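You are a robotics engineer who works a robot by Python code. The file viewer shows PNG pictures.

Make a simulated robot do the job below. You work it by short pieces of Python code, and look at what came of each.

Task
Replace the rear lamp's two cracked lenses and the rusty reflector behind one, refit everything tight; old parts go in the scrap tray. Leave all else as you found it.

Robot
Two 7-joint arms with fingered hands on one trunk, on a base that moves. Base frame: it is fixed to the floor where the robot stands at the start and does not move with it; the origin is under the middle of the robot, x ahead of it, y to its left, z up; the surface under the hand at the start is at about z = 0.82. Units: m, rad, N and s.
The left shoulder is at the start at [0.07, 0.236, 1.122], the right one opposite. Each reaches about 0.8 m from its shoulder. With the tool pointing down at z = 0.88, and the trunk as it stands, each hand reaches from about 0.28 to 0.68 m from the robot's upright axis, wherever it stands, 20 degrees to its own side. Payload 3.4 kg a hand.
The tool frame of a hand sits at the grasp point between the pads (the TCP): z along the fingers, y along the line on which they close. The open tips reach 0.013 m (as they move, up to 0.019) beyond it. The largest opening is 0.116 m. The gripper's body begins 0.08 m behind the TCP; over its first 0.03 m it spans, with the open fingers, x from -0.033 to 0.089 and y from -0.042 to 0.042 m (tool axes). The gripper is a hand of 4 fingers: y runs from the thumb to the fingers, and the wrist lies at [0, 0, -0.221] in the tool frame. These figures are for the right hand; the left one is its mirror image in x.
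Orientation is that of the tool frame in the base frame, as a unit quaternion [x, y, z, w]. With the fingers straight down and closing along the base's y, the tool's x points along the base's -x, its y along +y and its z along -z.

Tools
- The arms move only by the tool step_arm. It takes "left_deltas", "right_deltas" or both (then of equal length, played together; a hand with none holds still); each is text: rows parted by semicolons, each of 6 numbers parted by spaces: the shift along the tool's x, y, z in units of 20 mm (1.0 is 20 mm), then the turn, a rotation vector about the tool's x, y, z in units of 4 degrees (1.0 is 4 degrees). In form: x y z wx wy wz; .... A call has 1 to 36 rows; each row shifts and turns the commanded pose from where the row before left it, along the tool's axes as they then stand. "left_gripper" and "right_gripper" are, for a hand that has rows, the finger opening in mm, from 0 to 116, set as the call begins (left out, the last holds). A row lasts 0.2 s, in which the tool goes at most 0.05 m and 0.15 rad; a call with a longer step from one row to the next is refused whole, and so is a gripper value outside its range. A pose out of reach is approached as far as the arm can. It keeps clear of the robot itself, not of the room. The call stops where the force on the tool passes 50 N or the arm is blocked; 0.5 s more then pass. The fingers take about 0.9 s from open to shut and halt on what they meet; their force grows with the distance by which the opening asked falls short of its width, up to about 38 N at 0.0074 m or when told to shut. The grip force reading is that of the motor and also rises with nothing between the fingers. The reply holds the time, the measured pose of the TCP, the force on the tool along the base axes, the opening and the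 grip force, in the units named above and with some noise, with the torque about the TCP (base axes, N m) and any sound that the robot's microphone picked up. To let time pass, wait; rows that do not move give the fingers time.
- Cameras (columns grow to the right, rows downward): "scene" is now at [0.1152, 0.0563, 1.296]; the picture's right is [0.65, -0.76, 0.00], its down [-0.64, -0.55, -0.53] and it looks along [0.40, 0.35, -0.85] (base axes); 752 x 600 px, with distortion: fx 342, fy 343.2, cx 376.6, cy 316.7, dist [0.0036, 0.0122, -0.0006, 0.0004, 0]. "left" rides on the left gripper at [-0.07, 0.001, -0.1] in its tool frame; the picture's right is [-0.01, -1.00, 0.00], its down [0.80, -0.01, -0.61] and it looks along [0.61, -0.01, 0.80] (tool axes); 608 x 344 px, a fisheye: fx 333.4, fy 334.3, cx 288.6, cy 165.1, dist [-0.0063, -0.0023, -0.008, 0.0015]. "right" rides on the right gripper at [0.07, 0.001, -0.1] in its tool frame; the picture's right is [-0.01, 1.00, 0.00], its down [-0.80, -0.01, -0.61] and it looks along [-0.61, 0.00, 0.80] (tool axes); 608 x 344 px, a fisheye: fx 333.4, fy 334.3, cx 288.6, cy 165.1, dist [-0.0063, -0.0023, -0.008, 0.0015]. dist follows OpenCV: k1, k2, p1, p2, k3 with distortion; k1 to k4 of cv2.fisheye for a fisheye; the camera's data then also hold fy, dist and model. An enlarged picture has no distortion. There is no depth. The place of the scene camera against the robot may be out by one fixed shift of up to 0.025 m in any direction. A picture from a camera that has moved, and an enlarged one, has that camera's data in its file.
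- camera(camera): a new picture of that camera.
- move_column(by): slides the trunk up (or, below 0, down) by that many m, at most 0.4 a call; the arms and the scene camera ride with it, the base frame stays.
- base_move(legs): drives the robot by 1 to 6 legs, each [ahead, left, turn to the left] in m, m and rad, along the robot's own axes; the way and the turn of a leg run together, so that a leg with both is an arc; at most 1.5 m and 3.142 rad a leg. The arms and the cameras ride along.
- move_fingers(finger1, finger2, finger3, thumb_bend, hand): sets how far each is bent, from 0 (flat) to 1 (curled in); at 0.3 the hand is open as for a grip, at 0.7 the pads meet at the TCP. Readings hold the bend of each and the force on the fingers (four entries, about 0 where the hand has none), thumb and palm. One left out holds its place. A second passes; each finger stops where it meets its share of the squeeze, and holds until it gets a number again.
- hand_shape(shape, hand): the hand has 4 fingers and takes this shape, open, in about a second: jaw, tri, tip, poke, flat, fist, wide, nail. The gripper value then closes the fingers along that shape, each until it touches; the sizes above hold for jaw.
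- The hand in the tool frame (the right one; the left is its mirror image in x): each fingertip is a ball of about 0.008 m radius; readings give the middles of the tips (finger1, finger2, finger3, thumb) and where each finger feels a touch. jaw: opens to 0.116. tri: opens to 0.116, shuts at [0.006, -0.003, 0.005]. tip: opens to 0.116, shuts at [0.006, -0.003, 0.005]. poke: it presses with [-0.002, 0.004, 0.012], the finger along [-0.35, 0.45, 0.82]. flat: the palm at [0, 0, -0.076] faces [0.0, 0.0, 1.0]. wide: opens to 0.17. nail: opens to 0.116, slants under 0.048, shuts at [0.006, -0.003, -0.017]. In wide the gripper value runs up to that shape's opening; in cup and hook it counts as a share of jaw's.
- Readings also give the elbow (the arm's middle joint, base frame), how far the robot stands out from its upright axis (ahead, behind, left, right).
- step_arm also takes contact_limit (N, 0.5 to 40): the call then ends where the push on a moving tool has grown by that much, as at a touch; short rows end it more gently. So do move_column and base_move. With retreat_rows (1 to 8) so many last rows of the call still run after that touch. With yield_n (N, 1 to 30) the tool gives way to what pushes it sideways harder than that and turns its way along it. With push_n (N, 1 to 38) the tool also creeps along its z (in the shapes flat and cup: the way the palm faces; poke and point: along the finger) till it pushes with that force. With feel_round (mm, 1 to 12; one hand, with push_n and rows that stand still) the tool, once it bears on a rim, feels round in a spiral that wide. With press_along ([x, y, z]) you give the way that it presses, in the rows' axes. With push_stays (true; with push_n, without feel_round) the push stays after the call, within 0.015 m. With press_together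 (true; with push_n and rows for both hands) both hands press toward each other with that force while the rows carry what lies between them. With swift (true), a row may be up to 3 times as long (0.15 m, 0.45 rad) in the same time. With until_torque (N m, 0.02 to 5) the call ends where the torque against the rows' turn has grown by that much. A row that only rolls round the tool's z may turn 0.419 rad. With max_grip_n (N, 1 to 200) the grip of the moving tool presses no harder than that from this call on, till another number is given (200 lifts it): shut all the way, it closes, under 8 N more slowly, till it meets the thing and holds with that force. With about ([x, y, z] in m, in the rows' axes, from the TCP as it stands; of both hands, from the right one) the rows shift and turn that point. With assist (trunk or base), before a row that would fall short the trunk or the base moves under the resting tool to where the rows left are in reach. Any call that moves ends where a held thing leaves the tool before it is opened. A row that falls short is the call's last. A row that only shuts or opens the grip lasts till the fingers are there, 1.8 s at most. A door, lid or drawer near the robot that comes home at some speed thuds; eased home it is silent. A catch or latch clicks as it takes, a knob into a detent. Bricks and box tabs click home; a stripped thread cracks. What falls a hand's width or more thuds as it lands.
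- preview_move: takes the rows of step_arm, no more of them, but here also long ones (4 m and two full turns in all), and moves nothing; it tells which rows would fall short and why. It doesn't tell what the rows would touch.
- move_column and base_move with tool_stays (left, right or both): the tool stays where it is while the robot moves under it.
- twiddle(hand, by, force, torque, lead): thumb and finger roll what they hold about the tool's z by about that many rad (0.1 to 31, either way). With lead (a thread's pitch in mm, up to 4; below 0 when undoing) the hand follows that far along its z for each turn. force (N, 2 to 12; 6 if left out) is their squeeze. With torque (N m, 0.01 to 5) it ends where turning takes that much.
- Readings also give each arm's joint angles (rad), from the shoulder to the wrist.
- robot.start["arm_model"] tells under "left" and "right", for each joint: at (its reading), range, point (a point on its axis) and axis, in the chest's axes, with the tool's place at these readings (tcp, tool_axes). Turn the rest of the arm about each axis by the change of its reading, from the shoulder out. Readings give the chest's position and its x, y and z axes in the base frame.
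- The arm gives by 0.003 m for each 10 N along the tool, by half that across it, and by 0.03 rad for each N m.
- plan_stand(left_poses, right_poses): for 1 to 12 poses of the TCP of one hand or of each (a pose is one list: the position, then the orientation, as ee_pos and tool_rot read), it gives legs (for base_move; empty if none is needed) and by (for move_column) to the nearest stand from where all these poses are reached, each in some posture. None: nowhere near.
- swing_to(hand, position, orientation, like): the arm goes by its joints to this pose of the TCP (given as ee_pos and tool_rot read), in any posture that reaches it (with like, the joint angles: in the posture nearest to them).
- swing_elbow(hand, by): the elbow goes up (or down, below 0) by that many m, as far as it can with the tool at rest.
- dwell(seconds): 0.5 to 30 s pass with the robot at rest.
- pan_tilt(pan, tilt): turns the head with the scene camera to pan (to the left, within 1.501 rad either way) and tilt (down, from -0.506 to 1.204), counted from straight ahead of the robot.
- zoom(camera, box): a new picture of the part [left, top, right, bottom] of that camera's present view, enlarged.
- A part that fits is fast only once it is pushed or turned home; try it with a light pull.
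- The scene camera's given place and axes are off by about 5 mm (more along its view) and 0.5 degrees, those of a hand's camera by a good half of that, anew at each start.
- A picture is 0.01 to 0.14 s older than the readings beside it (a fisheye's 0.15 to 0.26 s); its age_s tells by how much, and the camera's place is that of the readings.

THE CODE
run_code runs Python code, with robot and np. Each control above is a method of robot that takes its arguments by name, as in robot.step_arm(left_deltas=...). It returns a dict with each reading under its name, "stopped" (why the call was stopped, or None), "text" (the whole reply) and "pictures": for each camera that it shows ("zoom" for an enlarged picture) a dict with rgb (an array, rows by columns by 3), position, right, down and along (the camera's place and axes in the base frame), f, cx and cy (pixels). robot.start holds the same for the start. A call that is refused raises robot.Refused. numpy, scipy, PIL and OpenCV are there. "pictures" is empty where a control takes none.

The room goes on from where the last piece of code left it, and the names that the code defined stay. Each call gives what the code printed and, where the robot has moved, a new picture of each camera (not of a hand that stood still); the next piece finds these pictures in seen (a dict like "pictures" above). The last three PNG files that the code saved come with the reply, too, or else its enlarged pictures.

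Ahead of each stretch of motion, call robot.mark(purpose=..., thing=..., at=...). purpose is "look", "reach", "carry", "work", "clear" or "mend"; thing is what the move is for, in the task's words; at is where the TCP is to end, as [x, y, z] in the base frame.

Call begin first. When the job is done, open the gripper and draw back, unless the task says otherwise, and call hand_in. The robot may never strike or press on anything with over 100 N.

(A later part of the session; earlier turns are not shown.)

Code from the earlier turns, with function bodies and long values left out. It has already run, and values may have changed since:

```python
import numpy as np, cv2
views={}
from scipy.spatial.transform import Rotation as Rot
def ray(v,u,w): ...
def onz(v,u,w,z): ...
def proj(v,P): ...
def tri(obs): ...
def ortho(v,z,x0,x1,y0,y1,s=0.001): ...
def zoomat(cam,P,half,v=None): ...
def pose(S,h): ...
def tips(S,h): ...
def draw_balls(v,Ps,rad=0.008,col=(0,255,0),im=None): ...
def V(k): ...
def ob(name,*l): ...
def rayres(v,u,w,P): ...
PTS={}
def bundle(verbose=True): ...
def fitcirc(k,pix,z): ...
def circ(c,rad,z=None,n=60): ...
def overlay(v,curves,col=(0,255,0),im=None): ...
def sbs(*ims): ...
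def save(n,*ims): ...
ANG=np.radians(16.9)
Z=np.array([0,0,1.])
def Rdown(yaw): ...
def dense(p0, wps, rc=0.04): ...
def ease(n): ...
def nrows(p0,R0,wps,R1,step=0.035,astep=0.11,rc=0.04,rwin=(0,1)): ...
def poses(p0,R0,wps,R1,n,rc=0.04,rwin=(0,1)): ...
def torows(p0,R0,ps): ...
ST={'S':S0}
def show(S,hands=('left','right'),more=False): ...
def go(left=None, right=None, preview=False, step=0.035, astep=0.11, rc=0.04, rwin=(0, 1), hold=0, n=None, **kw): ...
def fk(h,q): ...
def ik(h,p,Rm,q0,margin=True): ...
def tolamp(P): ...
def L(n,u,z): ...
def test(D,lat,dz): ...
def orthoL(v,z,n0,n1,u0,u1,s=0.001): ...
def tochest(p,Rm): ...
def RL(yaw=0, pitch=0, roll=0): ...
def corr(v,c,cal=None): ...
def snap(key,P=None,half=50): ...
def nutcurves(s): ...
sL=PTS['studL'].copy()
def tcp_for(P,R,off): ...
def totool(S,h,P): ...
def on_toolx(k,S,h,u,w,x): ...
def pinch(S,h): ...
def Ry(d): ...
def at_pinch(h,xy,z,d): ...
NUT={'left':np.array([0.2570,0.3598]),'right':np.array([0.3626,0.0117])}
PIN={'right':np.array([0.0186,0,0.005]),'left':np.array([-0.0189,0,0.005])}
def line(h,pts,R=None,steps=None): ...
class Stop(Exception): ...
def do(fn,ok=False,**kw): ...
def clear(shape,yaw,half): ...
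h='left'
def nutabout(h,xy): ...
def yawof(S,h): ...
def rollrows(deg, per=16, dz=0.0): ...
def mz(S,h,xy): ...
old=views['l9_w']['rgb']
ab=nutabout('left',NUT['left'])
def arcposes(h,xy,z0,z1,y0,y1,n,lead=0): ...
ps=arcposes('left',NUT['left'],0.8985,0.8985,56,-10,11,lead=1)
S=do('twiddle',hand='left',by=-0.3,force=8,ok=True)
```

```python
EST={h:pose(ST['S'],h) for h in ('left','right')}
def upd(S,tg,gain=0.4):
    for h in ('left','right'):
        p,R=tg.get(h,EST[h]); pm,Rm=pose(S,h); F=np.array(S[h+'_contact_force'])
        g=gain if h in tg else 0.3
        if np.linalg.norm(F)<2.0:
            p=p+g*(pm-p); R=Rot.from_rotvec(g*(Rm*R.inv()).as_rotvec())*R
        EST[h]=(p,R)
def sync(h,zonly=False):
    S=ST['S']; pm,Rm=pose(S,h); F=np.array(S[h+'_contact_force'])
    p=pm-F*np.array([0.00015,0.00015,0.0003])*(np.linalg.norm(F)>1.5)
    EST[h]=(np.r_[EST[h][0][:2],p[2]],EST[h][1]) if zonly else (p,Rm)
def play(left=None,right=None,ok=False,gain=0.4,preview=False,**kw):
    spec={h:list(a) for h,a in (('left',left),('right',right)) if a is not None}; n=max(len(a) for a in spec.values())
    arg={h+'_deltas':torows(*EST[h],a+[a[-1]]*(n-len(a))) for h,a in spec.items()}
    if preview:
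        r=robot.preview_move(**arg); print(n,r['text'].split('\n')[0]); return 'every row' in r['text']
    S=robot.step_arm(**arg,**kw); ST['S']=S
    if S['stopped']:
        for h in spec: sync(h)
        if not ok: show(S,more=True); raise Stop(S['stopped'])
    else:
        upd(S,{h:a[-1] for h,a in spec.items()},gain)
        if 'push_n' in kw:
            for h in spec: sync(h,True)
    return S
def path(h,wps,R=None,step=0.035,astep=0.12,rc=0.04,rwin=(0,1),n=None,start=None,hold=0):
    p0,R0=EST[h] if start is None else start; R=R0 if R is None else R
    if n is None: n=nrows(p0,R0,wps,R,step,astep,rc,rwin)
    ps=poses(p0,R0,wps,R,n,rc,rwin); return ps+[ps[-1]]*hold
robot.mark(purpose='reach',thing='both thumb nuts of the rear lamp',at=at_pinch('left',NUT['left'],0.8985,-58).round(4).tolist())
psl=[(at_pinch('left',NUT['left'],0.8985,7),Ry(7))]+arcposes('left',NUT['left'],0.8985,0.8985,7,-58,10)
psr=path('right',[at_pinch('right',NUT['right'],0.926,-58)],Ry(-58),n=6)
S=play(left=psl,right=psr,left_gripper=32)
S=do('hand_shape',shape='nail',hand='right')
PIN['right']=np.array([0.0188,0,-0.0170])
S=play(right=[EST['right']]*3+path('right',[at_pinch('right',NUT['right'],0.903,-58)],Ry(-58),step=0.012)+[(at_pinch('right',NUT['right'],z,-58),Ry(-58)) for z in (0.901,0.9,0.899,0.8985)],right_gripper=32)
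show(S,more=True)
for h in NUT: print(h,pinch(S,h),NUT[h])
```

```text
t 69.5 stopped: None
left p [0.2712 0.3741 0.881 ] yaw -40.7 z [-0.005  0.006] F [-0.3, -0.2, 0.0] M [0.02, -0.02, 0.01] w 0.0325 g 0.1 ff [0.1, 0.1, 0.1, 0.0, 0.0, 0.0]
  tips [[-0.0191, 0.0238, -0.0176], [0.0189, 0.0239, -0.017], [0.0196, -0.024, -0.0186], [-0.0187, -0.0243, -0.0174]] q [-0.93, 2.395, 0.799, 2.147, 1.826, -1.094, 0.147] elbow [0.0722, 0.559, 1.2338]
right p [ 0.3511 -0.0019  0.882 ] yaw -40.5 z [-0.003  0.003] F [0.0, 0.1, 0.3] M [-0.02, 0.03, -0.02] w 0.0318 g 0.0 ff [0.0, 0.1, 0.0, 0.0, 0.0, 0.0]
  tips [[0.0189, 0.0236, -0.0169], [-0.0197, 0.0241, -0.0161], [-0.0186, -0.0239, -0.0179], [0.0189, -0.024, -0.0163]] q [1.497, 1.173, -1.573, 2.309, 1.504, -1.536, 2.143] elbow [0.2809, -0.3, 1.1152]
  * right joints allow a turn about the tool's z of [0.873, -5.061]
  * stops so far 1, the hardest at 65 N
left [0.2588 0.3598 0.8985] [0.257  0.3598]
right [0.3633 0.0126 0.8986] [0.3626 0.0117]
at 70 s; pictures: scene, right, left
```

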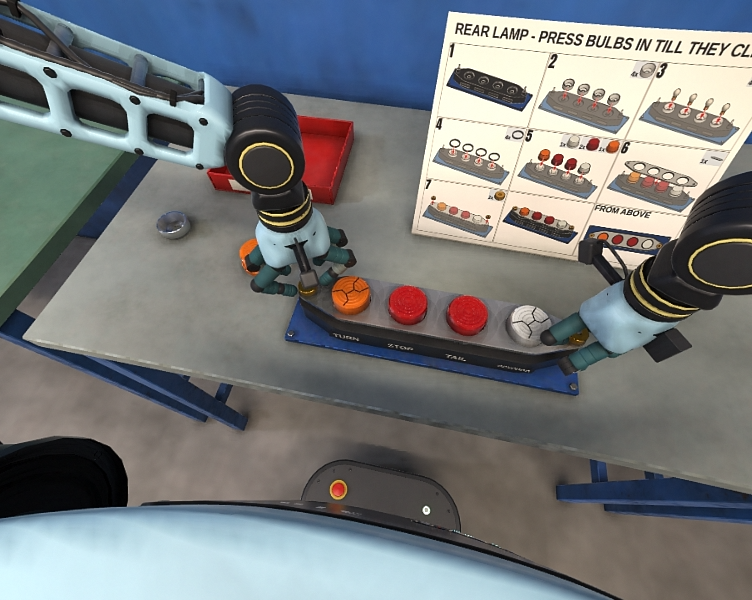

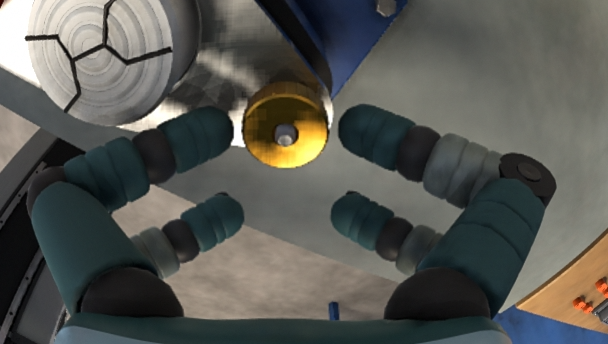

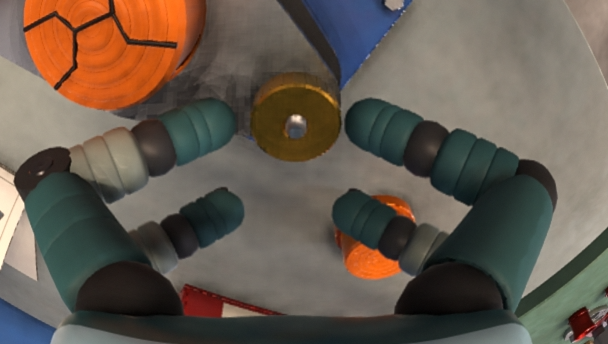

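```python
H2=('left','right')
def nutframe(key):
    for h in H2: snap(h[0]+key,np.r_[NUT[h],0.902],60)
    return [views[h[0]+key]['rgb'] for h in H2]
f0=nutframe('11')
robot.mark(purpose='work',thing='undo both thumb nuts',at=at_pinch('right',NUT['right'],0.897,58).round(4).tolist())
zg={'left':0.897,'right':0.897}
ps={h:[(at_pinch(h,NUT[h],z,-58),Ry(-58)) for z in (0.8985,0.898,0.8975,0.897,0.897)]+arcposes(h,NUT[h],0.897,0.897,-58,-51,2) for h in H2}
S=play(**ps,left_gripper=0,right_gripper=0,max_grip_n=16)
show(S)
for h in H2: print(h,pinch(S,h),mz(S,h,NUT[h]),S.get(h+'_touch'))
f1=nutframe('12'); save('a.png',*f0); save('b.png',*f1)
```

```text
t 71.5 stopped: None
left p [0.2662 0.3742 0.8815] yaw -34.1 z [-0.001  0.002] F [1.7, -0.9, 0.2] M [0.04, 0.0, 0.05] w 0.0117 g 16.3 ff [11.0, 0.1, 0.0, 0.1, 9.3, 0.1]
right p [ 0.3526 -0.0044  0.8801] yaw -34.2 z [-0.001 -0.003] F [1.8, -0.1, -0.8] M [0.03, 0.0, -0.08] w 0.0112 g 15.7 ff [12.0, 0.1, 0.1, 0.1, 10.3, 0.1]
  * left_touch [[-0.0191, 0.0123, -0.0202], None, None, [-0.0178, -0.0131, -0.0209]]
  * right_touch [[0.0194, 0.0106, -0.0184], None, None, [0.0173, -0.0131, -0.0193]]
  * left joints allow a turn about the tool's z of [3.316, -2.793]
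  * right joints allow a turn about the tool's z of [0.873, -4.887]
  * stops so far 1, the hardest at 65 N
left [0.2542 0.3586 0.9013] 0.017 [[-0.0191, 0.0123, -0.0202], None, None, [-0.0178, -0.0131, -0.0209]]
right [0.3628 0.0115 0.8996] -0.05 [[0.0194, 0.0106, -0.0184], None, None, [0.0173, -0.0131, -0.0193]]
at 72 s; pictures: scene, right, left, a.png, b.png
```

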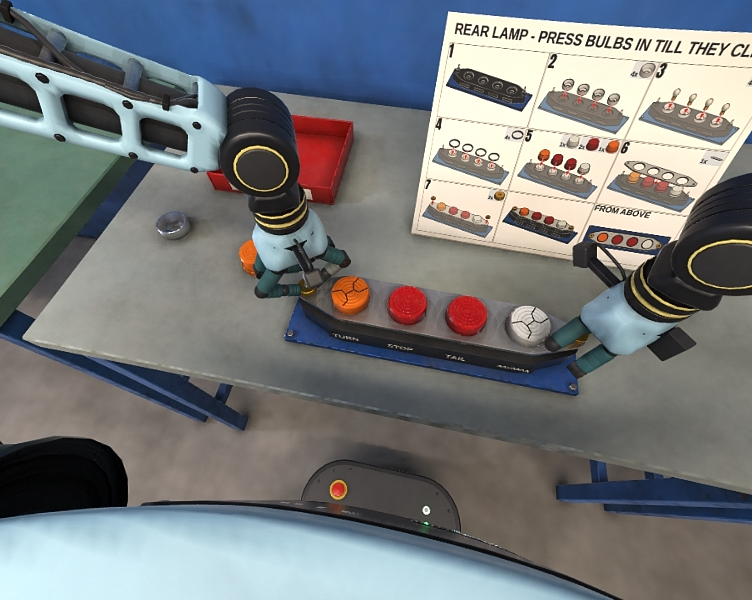

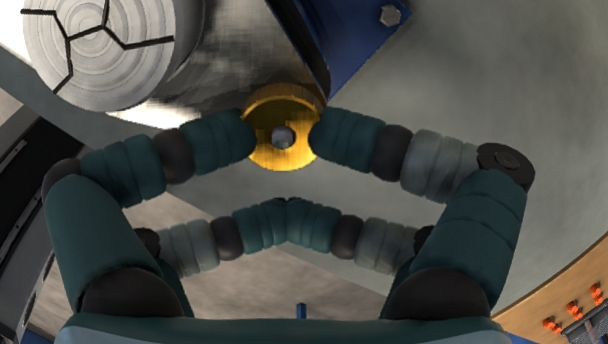

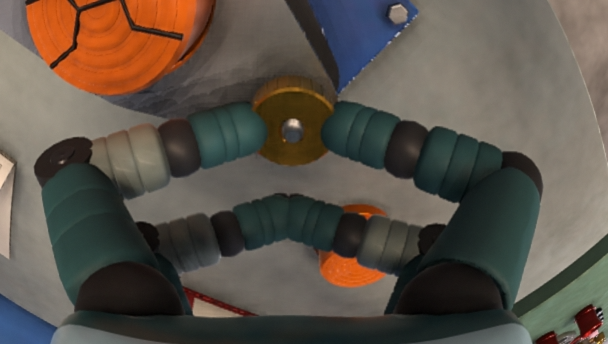

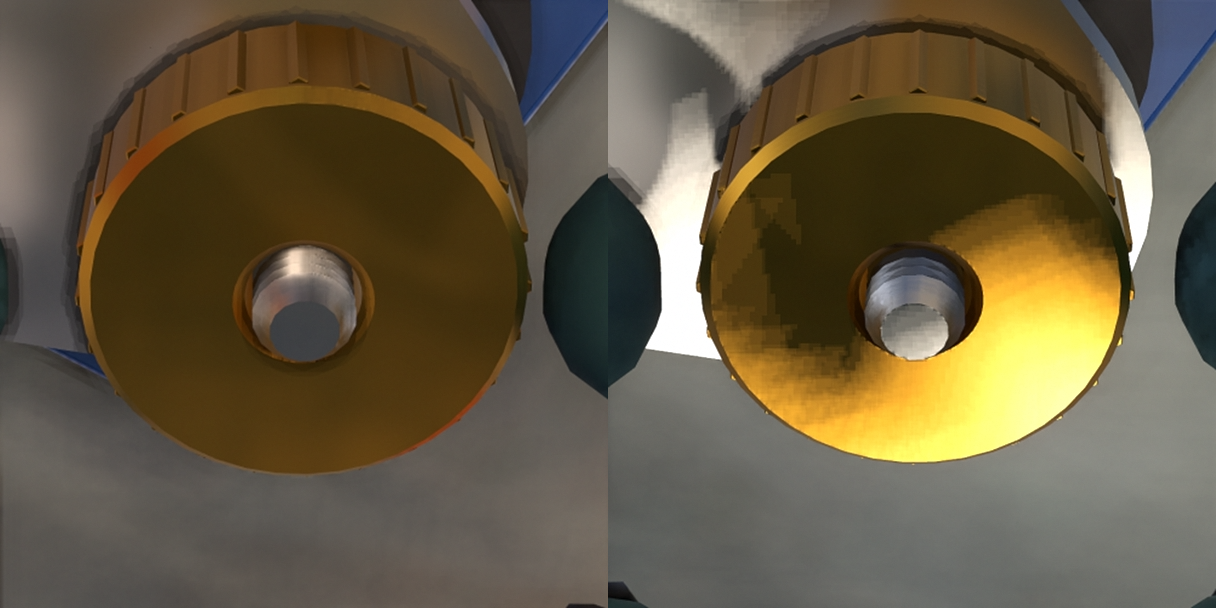

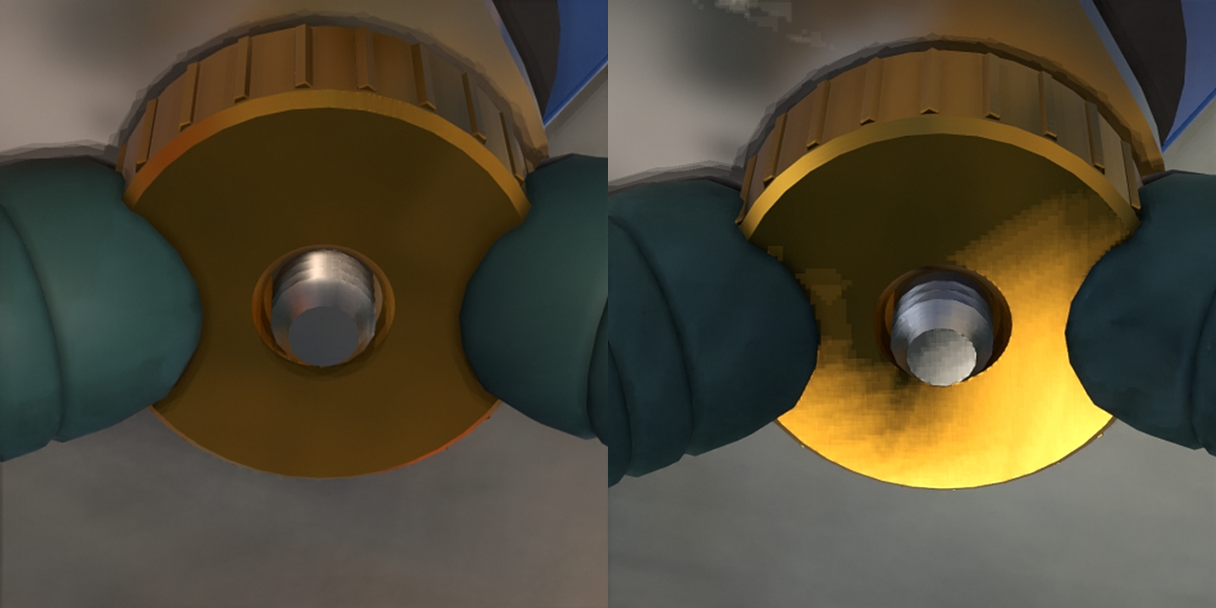

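```python
CAMT={}
for h in H2:
    v=robot.start['pictures'][h]; p,R=pose(robot.start,h); M=np.array([v['right'],v['down'],v['along']]).T
    CAMT[h]=(R.inv().apply(v['position']-p),R.inv()*Rot.from_matrix(M))
print({h:(CAMT[h][0],CAMT[h][1].as_matrix().T) for h in H2})
def campose(h,v=None):
    if v is None: v=robot.camera(camera=h)['pictures'][h]
    R=Rot.from_matrix(np.array([v['right'],v['down'],v['along']]).T)*CAMT[h][1].inv()
    return np.array(v['position'])-R.apply(CAMT[h][0]),R
for h in H2:
    for i in range(3):
        p,R=campose(h); print(h,p,p+R.apply(PIN[h]))
    print('EST',EST[h][0],EST[h][0]+EST[h][1].apply(PIN[h]))
ps={h:arcposes(h,NUT[h],0.897,0.8975,-51,58,11) for h in H2}
S=play(**ps,swift=True,gain=0.0)
show(S)
for h in H2:
    p,R=campose(h); print(h,pinch(S,h),p+R.apply(PIN[h]),mz(S,h,NUT[h]),S.get(h+'_touch'))
f1=nutframe('13'); save('a.png',*f1)
```

```text
{'left': (array([-0.0691,  0.0012, -0.0993]), array([[-0.0079, -1.    , -0.0025],
       [ 0.7947, -0.0048, -0.607 ],
       [ 0.607 , -0.0067,  0.7947]])), 'right': (array([ 0.0688,  0.0003, -0.0996]), array([[-0.009 ,  1.    ,  0.0011],
       [-0.7974, -0.0065, -0.6034],
       [-0.6033, -0.0063,  0.7975]]))}
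left [0.2657 0.375  0.8816] [0.2551 0.3592 0.8986]
left [0.2657 0.375  0.8816] [0.2551 0.3592 0.8986]
left [0.2657 0.375  0.8816] [0.2551 0.3592 0.8986]
EST [0.2671 0.375  0.8806] [0.2564 0.3592 0.8976]
right [ 0.3539 -0.0058  0.8813] [0.3646 0.0099 0.8981]
right [ 0.3539 -0.0058  0.8813] [0.3646 0.0099 0.8981]
right [ 0.3539 -0.0058  0.8813] [0.3646 0.0099 0.8981]
EST [ 0.3523 -0.0041  0.88  ] [0.3628 0.0115 0.897 ]
t 74.3 stopped: None
left p [0.2392 0.3651 0.8813] yaw 74.9 z [ 0.008 -0.003] F [-0.8, 3.7, 2.0] M [-0.02, -0.05, 0.02] w 0.0088 g 16.0 ff [15.0, 0.1, 0.0, 0.0, 11.6, 0.1]
right p [0.3817 0.0067 0.8812] yaw 74.8 z [ 0.003 -0.004] F [2.2, 0.1, 0.5] M [0.0, 0.07, -0.04] w 0.0096 g 15.8 ff [12.7, 0.0, 0.0, 0.0, 11.0, 0.0]
  * left_touch [[-0.0182, 0.0112, -0.0187], None, None, [-0.0185, -0.0127, -0.019]]
  * right_touch [[0.0187, 0.0122, -0.0192], None, None, [0.0177, -0.0133, -0.0186]]
  * left joints allow a turn about the tool's z of [5.236, -0.698]
  * right joints allow a turn about the tool's z of [2.793, -2.967]
  * stops so far 1, the hardest at 65 N
left [0.2575 0.3598 0.8999] [0.2565 0.3601 0.8986] -0.042 [[-0.0182, 0.0112, -0.0187], None, None, [-0.0185, -0.0127, -0.019]]
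right [0.363  0.0111 0.9   ] [0.3632 0.0122 0.8975] -0.027 [[0.0187, 0.0122, -0.0192], None, None, [0.0177, -0.0133, -0.0186]]
at 74 s; pictures: scene, right, left, a.png
```

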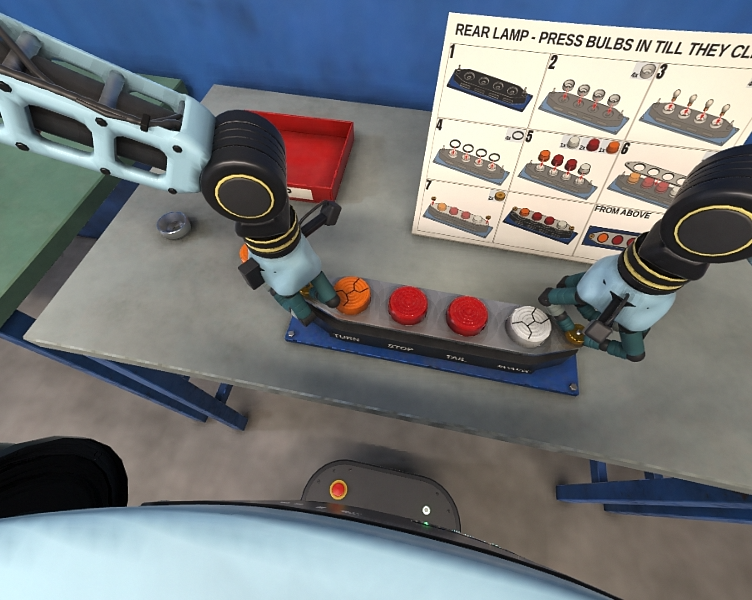

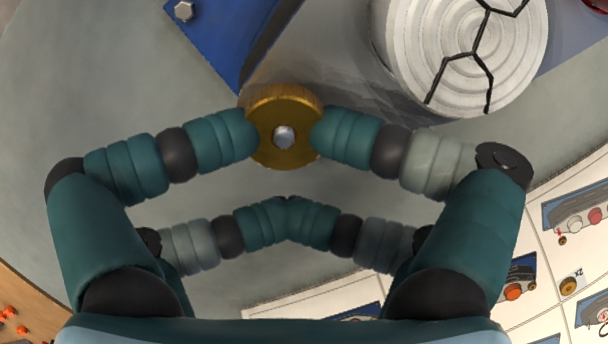

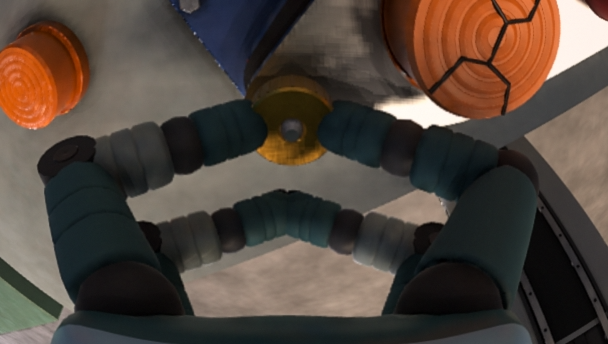

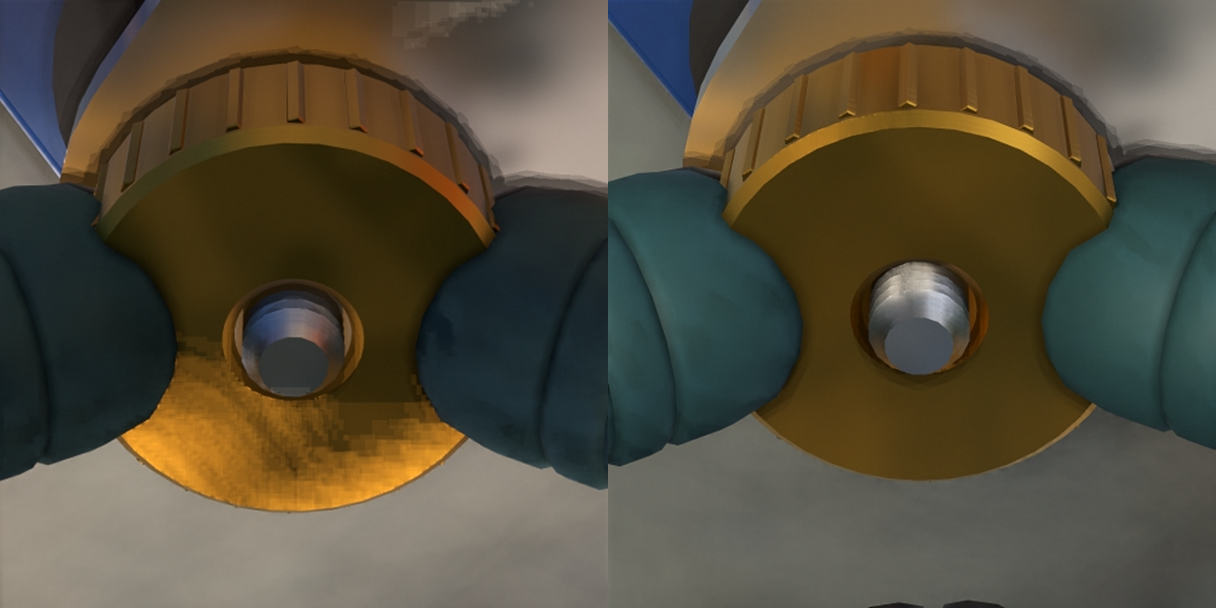

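```python
TURN={'left':114+10+112,'right':112}
ZH={'left':0.8975,'right':0.8975}; YW={'left':58,'right':58}
def stroke(hands,y0,y1,zs,rise,pull=0.0,opening=27,grip=16,per=19,verbose=True):
    # open, swing back to y0, shut, turn to y1
    def nn(a): 
        return next(n for n in range(2,36) if np.diff(np.r_[0,ease(n)]).max()*abs(a)<=per)
    n=max(nn(YW[h]-y0) for h in hands)
    ps={h:arcposes(h,NUT[h],ZH[h],zs[h]+0.001,YW[h],y0,n,lead=1) for h in hands}
    S=play(**ps,**{h+'_gripper':opening for h in hands},swift=True,gain=0.15)
    n=nn(y1-y0)
    ps={h:arcposes(h,NUT[h],zs[h],zs[h]+rise,y0,y1,n,lead=2) for h in hands}
    if pull:
        for h in hands:
            for i,f in ((-2,0.5),(-1,1.0)): ps[h][i]=(ps[h][i][0]+Z*pull*f,ps[h][i][1])
    S=play(**ps,**{h+'_gripper':0 for h in hands},max_grip_n=grip,swift=True,gain=0.0)
    for h in hands:
        ZH[h]=zs[h]+rise+pull; YW[h]=y1; TURN[h]+=y1-y0
        if verbose:
            tc=S.get(h+'_touch'); ff=S[h+'_finger forces']
            print('%.1f'%S['t'],h,'turn',TURN[h],'pinch',pinch(S,h),'F',S[h+'_contact_force'],'mz',mz(S,h,NUT[h]),'ff',ff[0],ff[4],'sep %.4f'%(S[h+'_fingertips'][0][1]-S[h+'_fingertips'][3][1]))
    return S
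for i in range(4):
    S=stroke(H2,-59,59,{'left':0.897,'right':0.897},0.0004)
f1=nutframe('14'); save('a.png',*f1)
```

```text
81.0 left turn 354 pinch [0.2571 0.3595 0.9005] F [0.6, -0.4, -0.6] mz -0.045 ff 12.5 11.6 sep 0.0310
81.0 right turn 230 pinch [0.3629 0.0103 0.8996] F [2.6, -0.3, 0.3] mz -0.051 ff 12.8 12.5 sep 0.0302
87.0 left turn 472 pinch [0.2568 0.3594 0.9004] F [-0.1, 0.0, 0.4] mz -0.03 ff 6.7 7.4 sep 0.0327
87.0 right turn 348 pinch [0.3625 0.0126 0.8981] F [-1.3, 3.3, 0.9] mz -0.015 ff 13.0 11.2 sep 0.0318
93.6 left turn 590 pinch [0.2572 0.3603 0.8995] F [-0.3, -1.9, 0.0] mz -0.044 ff 13.0 14.9 sep 0.0346
93.6 right turn 466 pinch [0.3625 0.0111 0.8988] F [0.3, -2.4, -0.9] mz -0.012 ff 12.1 14.4 sep 0.0332
99.6 left turn 708 pinch [0.2557 0.361  0.8983] F [-5.3, -2.8, 0.6] mz 0.016 ff 12.4 15.4 sep 0.0342
99.6 right turn 584 pinch [0.3617 0.012  0.9003] F [2.8, 0.7, -0.8] mz -0.024 ff 13.3 11.7 sep 0.0333
at 100 s; pictures: scene, a.png
```

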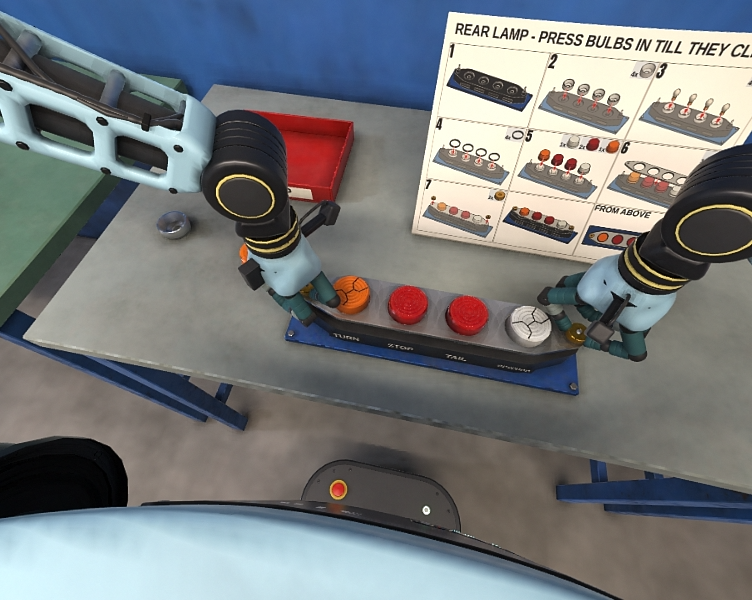

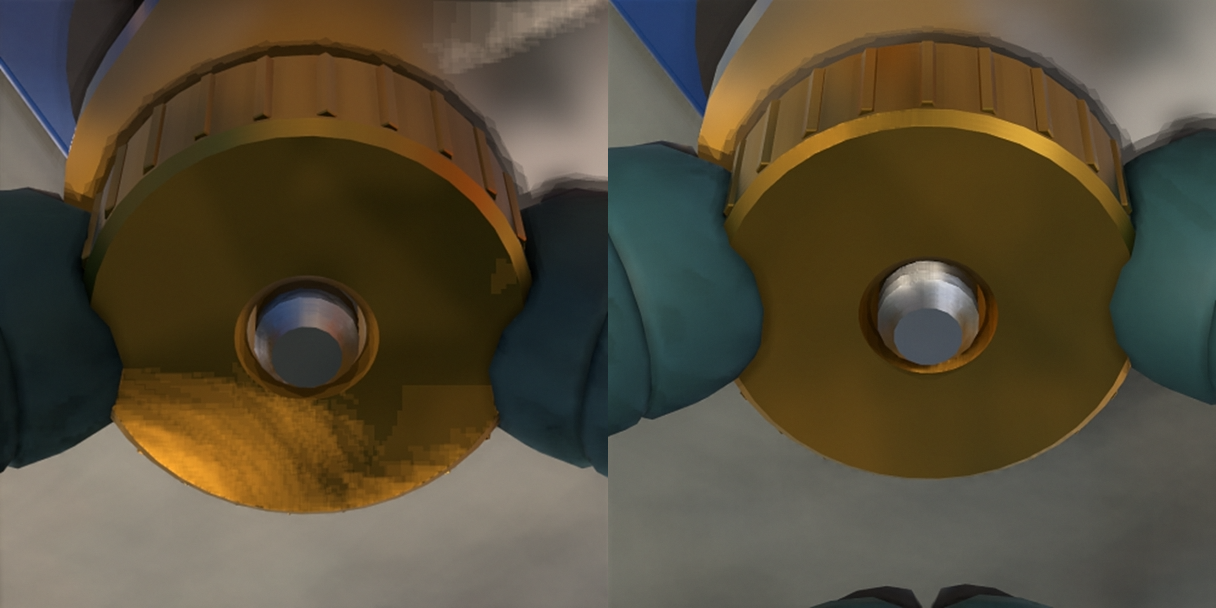

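```python
def protr(k,h,v_hole,v_stud,u):
    v=V(k); a=proj(v,[np.r_[NUT[h],0.9035],np.r_[NUT[h],0.9025]]); return (v_stud-v_hole)/(a[0,1]-a[1,1]),a[0,1]-a[1,1]
print(protr('l11','left',302,332,0),protr('l13','left',340,367,0),protr('l14','left',336,357,0))
print(protr('r11','right',300,332,0),protr('r13','right',318,346,0),protr('r14','right',316,337,0))
def crop(k,c,half=90,s=3): 
    im=views[k]['rgb']; return cv2.resize(im[c[1]-half:c[1]+half,c[0]-half:c[0]+half],None,fx=s,fy=s,interpolation=cv2.INTER_CUBIC)
save('a.png',crop('l11',(303,302)),crop('l13',(293,340)),crop('l14',(307,336)))
save('b.png',crop('r11',(308,300)),crop('r13',(311,318)),crop('r14',(320,316)))
```

```text
(np.float64(3.26501363130906), np.float64(9.188323047818926)) (np.float64(3.019646680625543), np.float64(8.94144343880879)) (np.float64(2.30664927200178), np.float64(9.104114897266356))
(np.float64(3.51777384223097), np.float64(9.09666210369727)) (np.float64(2.9971163528260827), np.float64(9.342313311793134)) (np.float64(2.2111693960263055), np.float64(9.497237089903251))
at 100 s; pictures: a.png, b.png
```

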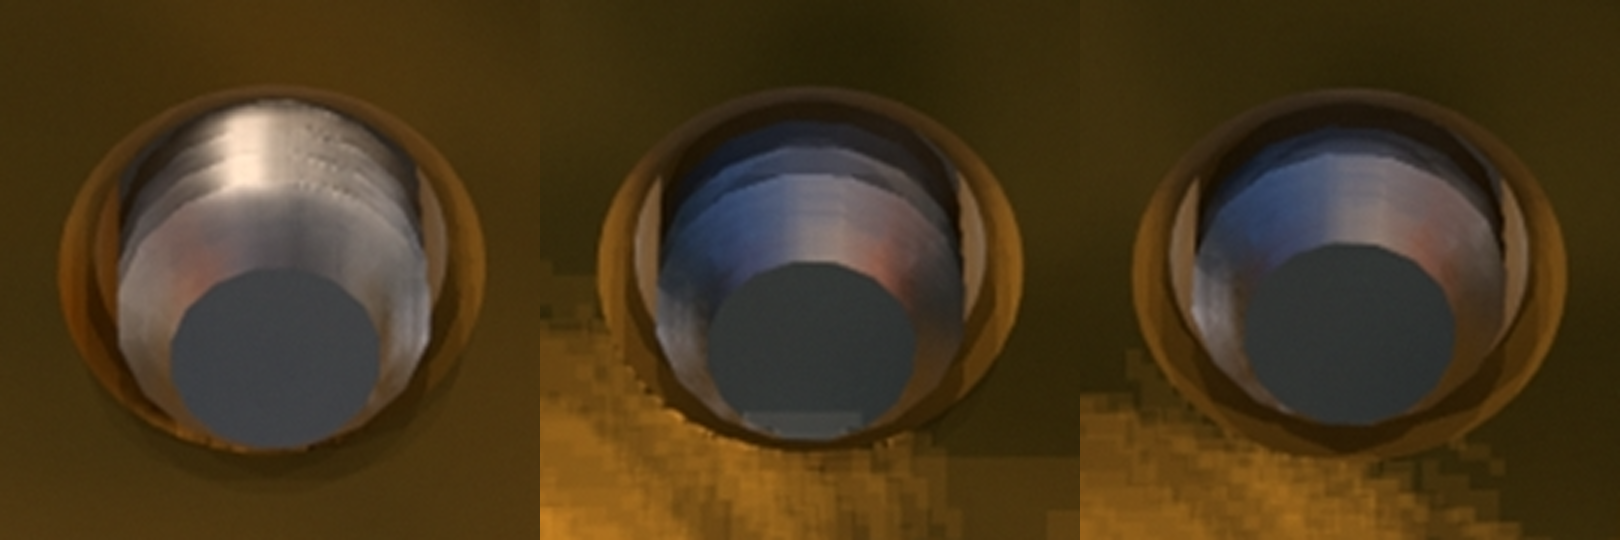

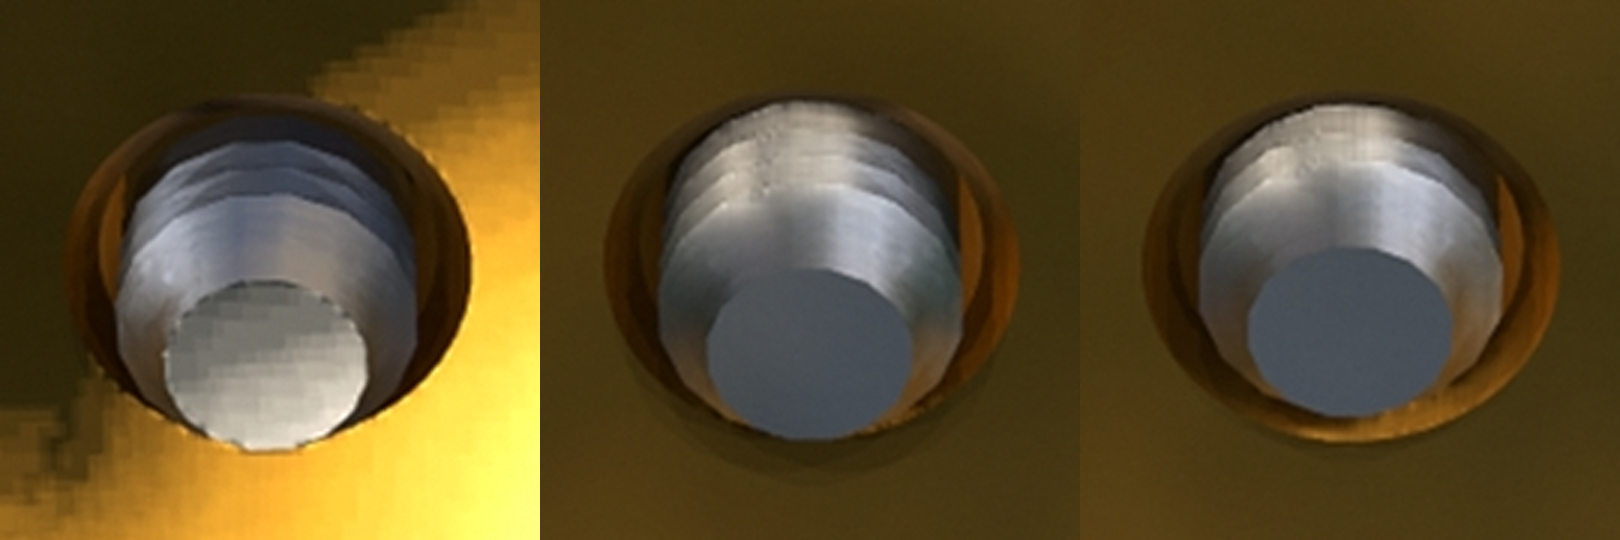

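```python
def stroke(hands,y0,y1,zs,rise,pull=0.0,opening=26,shut=9,grip=18,per=22,lead_o=1,lead_c=2,verbose=True,back=True):
    def nn(a): 
        return next(n for n in range(2,36) if np.diff(np.r_[0,ease(n)]).max()*abs(a)<=per)
    if back:
        n=max(nn(YW[h]-y0[h]) for h in hands)
        ps={h:[EST[h]]*lead_o+arcposes(h,NUT[h],ZH[h],zs[h],YW[h],y0[h],n) for h in hands}
        S=play(**ps,**{h+'_gripper':opening for h in hands},swift=True,gain=0.15)
    t1=ST['S']['t']
    n=max(nn(y1[h]-y0[h]) for h in hands)
    ps={h:[EST[h]]*lead_c+arcposes(h,NUT[h],zs[h],zs[h]+(y1[h]-y0[h])/360*0.001,y0[h],y1[h],n) for h in hands}
    if pull:
        for h in hands:
            for i,f in ((-2,0.5),(-1,1.0)): ps[h][i]=(ps[h][i][0]+Z*pull*f,ps[h][i][1])
    S=play(**ps,**{h+'_gripper':shut for h in hands},max_grip_n=grip,swift=True,gain=0.0)
    for h in hands:
        ZH[h]=zs[h]+(y1[h]-y0[h])/360*0.001+pull; YW[h]=y1[h]; TURN[h]+=y1[h]-y0[h]
        if verbose:
            ff=S[h+'_finger forces']
            print('%.1f %.1f n=%d'%(t1,S['t'],n),h,'turn',TURN[h],'pinch',pinch(S,h),'F',S[h+'_contact_force'],'mz',mz(S,h,NUT[h]),'ff',ff[0],ff[4],'sep %.4f'%(S[h+'_fingertips'][0][1]-S[h+'_fingertips'][3][1]))
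    return S
def both(x): return {'left':x,'right':x}
TURN={'left':490,'right':370}
for i in range(2):
    S=stroke(H2,both(-60),both(60),both(0.8975),0,lead_c=3)
f1=nutframe('15'); save('a.png',*f1)
```

```text
103.5 106.5 n=8 left turn 610 pinch [0.2557 0.3584 0.8991] F [-3.4, -0.5, 1.1] mz -0.02 ff 16.9 19.1 sep 0.0316
103.5 106.5 n=8 right turn 490 pinch [0.3612 0.011  0.9002] F [0.4, -1.1, 0.9] mz -0.026 ff 13.8 15.2 sep 0.0311
109.5 112.9 n=8 left turn 730 pinch [0.2527 0.3601 0.8989] F [-6.9, 0.7, 1.9] mz -0.075 ff 10.9 13.2 sep 0.0298
109.5 112.9 n=8 right turn 610 pinch [0.364  0.0107 0.9001] F [6.3, -1.5, -1.1] mz 0.027 ff 11.6 11.5 sep 0.0297
at 113 s; pictures: scene, right, a.png
```

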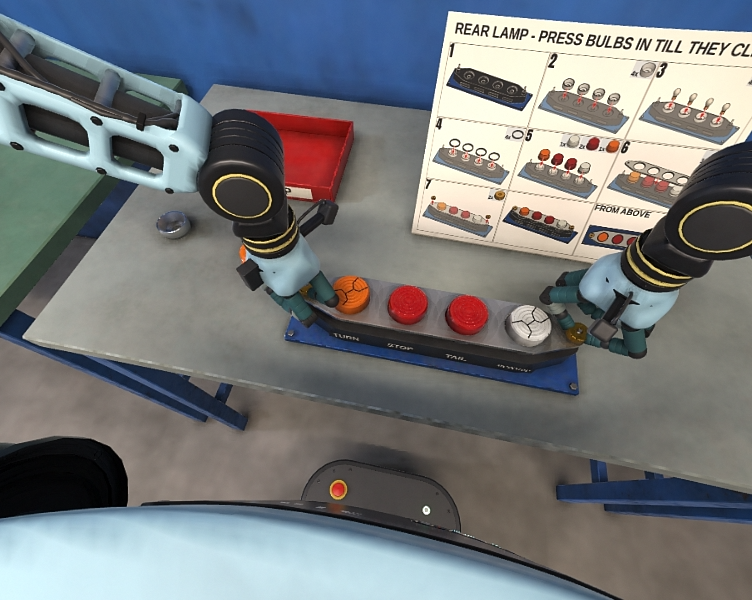

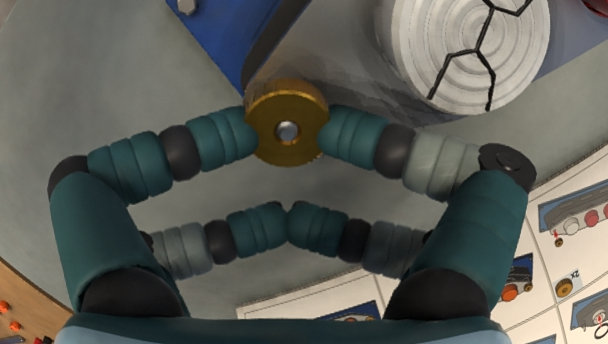

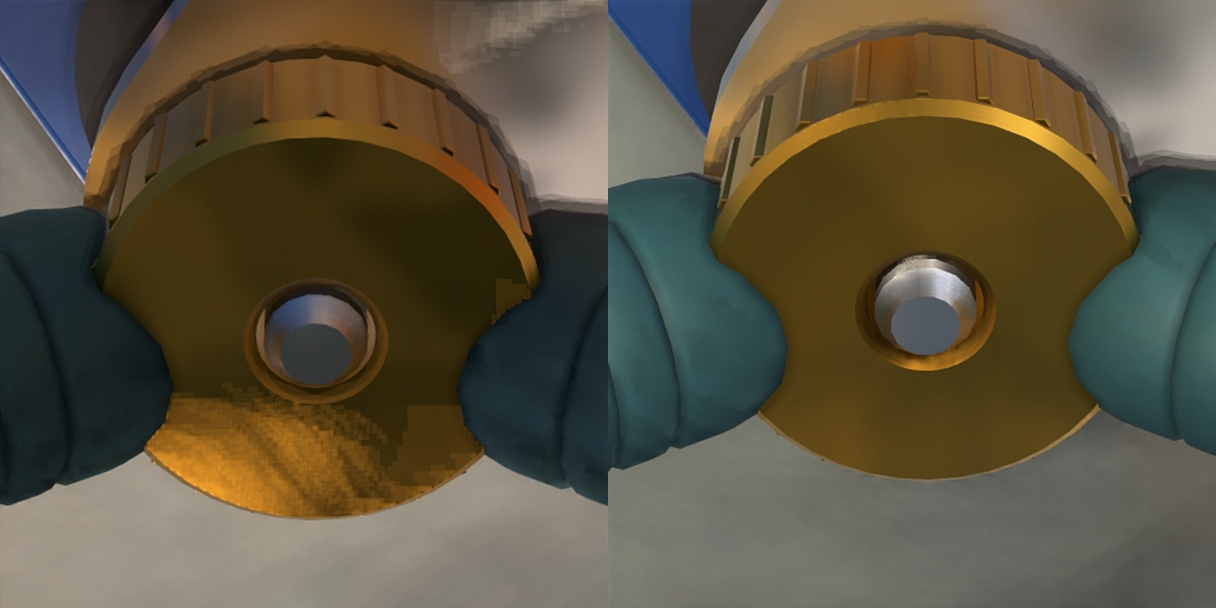

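```python
def pulltest(hands,d=0.002):
    ps={h:[(EST[h][0]+Z*d,EST[h][1])]*4 for h in hands}
    S=play(**ps,gain=0.0)
    for h in hands: ZH[h]+=d; print('pull',h,S.get(h+'_mean force'),S[h+'_contact_force'],pinch(S,h))
    return S
for i in range(3):
    S=stroke(H2,both(-61),both(61),both(0.898),0,lead_c=3)
S=pulltest(H2)
f1=nutframe('16'); save('a.png',*f1)
```

```text
116.5 120.0 n=8 left turn 852 pinch [0.2557 0.3599 0.9012] F [-2.5, 1.9, 0.0] mz -0.045 ff 10.5 9.7 sep 0.0301
116.5 120.0 n=8 right turn 732 pinch [0.3612 0.0119 0.8993] F [1.1, -2.5, 0.6] mz -0.059 ff 11.5 13.6 sep 0.0301
123.0 126.2 n=8 left turn 974 pinch [0.2557 0.3587 0.8999] F [-5.3, -0.2, -0.4] mz -0.022 ff 17.8 19.4 sep 0.0344
123.0 126.2 n=8 right turn 854 pinch [0.3624 0.0117 0.9001] F [3.1, 0.4, 0.1] mz -0.021 ff 17.8 17.2 sep 0.0334
130.0 133.5 n=8 left turn 1096 pinch [0.254  0.3589 0.8995] F [-5.3, 1.8, 0.3] mz 0.01 ff 11.7 11.7 sep 0.0303
130.0 133.5 n=8 right turn 976 pinch [0.363  0.0109 0.8996] F [0.3, -2.4, 0.3] mz -0.023 ff 10.6 11.8 sep 0.0297
pull left [-5.65, 1.22, -3.96] [-5.6, 0.7, -5.1] [0.2538 0.3596 0.9004]
pull right [0.89, -0.35, -4.29] [-0.1, -0.8, -4.4] [0.3624 0.012  0.9013]
at 134 s; pictures: scene, a.png
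```

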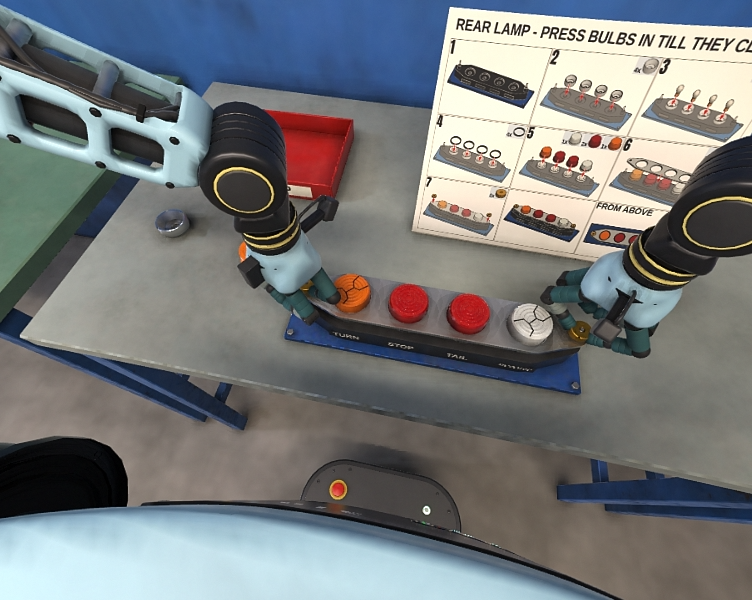

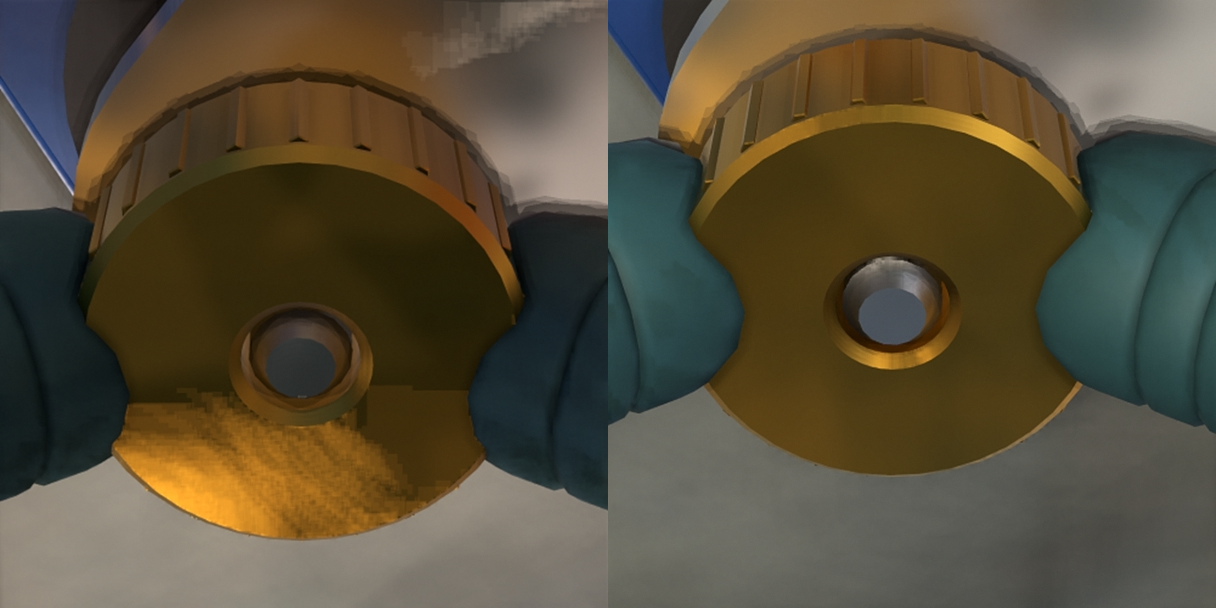

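```python
S=ST['S']; print(S['robot x, y, heading'],S['chest position'],S['chest axes'])
for h in H2: print(h,EST[h][0]+EST[h][1].apply(PIN[h]),campose(h)[0]+campose(h)[1].apply(PIN[h]))
def mark_pts(v,Ps,col=(0,255,0),im=None):
    im=np.ascontiguousarray(v['rgb'].copy()) if im is None else im
    for u,w in proj(v,Ps): cv2.drawMarker(im,(int(round(u)),int(round(w))),col,cv2.MARKER_CROSS,13,1)
    return im
v=snap('s12_mid',L(0,0,0.89),70); a=mark_pts(v,[PTS['red1'],PTS['red2']])
v=snap('s12_l',L(0.0,0.24,0.85),70); b=mark_pts(v,[PTS['boltNL'],PTS['newamb']])
v=snap('l16_w',PTS['crackA'],110); c=mark_pts(v,[PTS['crackA'],np.r_[NUT['left'],0.9035]])
save('a.png',a,b); save('b.png',c)
```

```text
[-0.0512, 0.1, 0.296] [-0.0512, 0.0969, 1.1199] [[0.9561, 0.2929, -0.0011], [-0.2929, 0.9561, -0.0001], [0.001, 0.0005, 1.0]]
left [0.257  0.3598 0.9003] [0.2547 0.3593 0.8996]
right [0.3626 0.0117 0.9003] [0.36   0.0104 0.8998]
at 134 s; pictures: a.png, b.png
```

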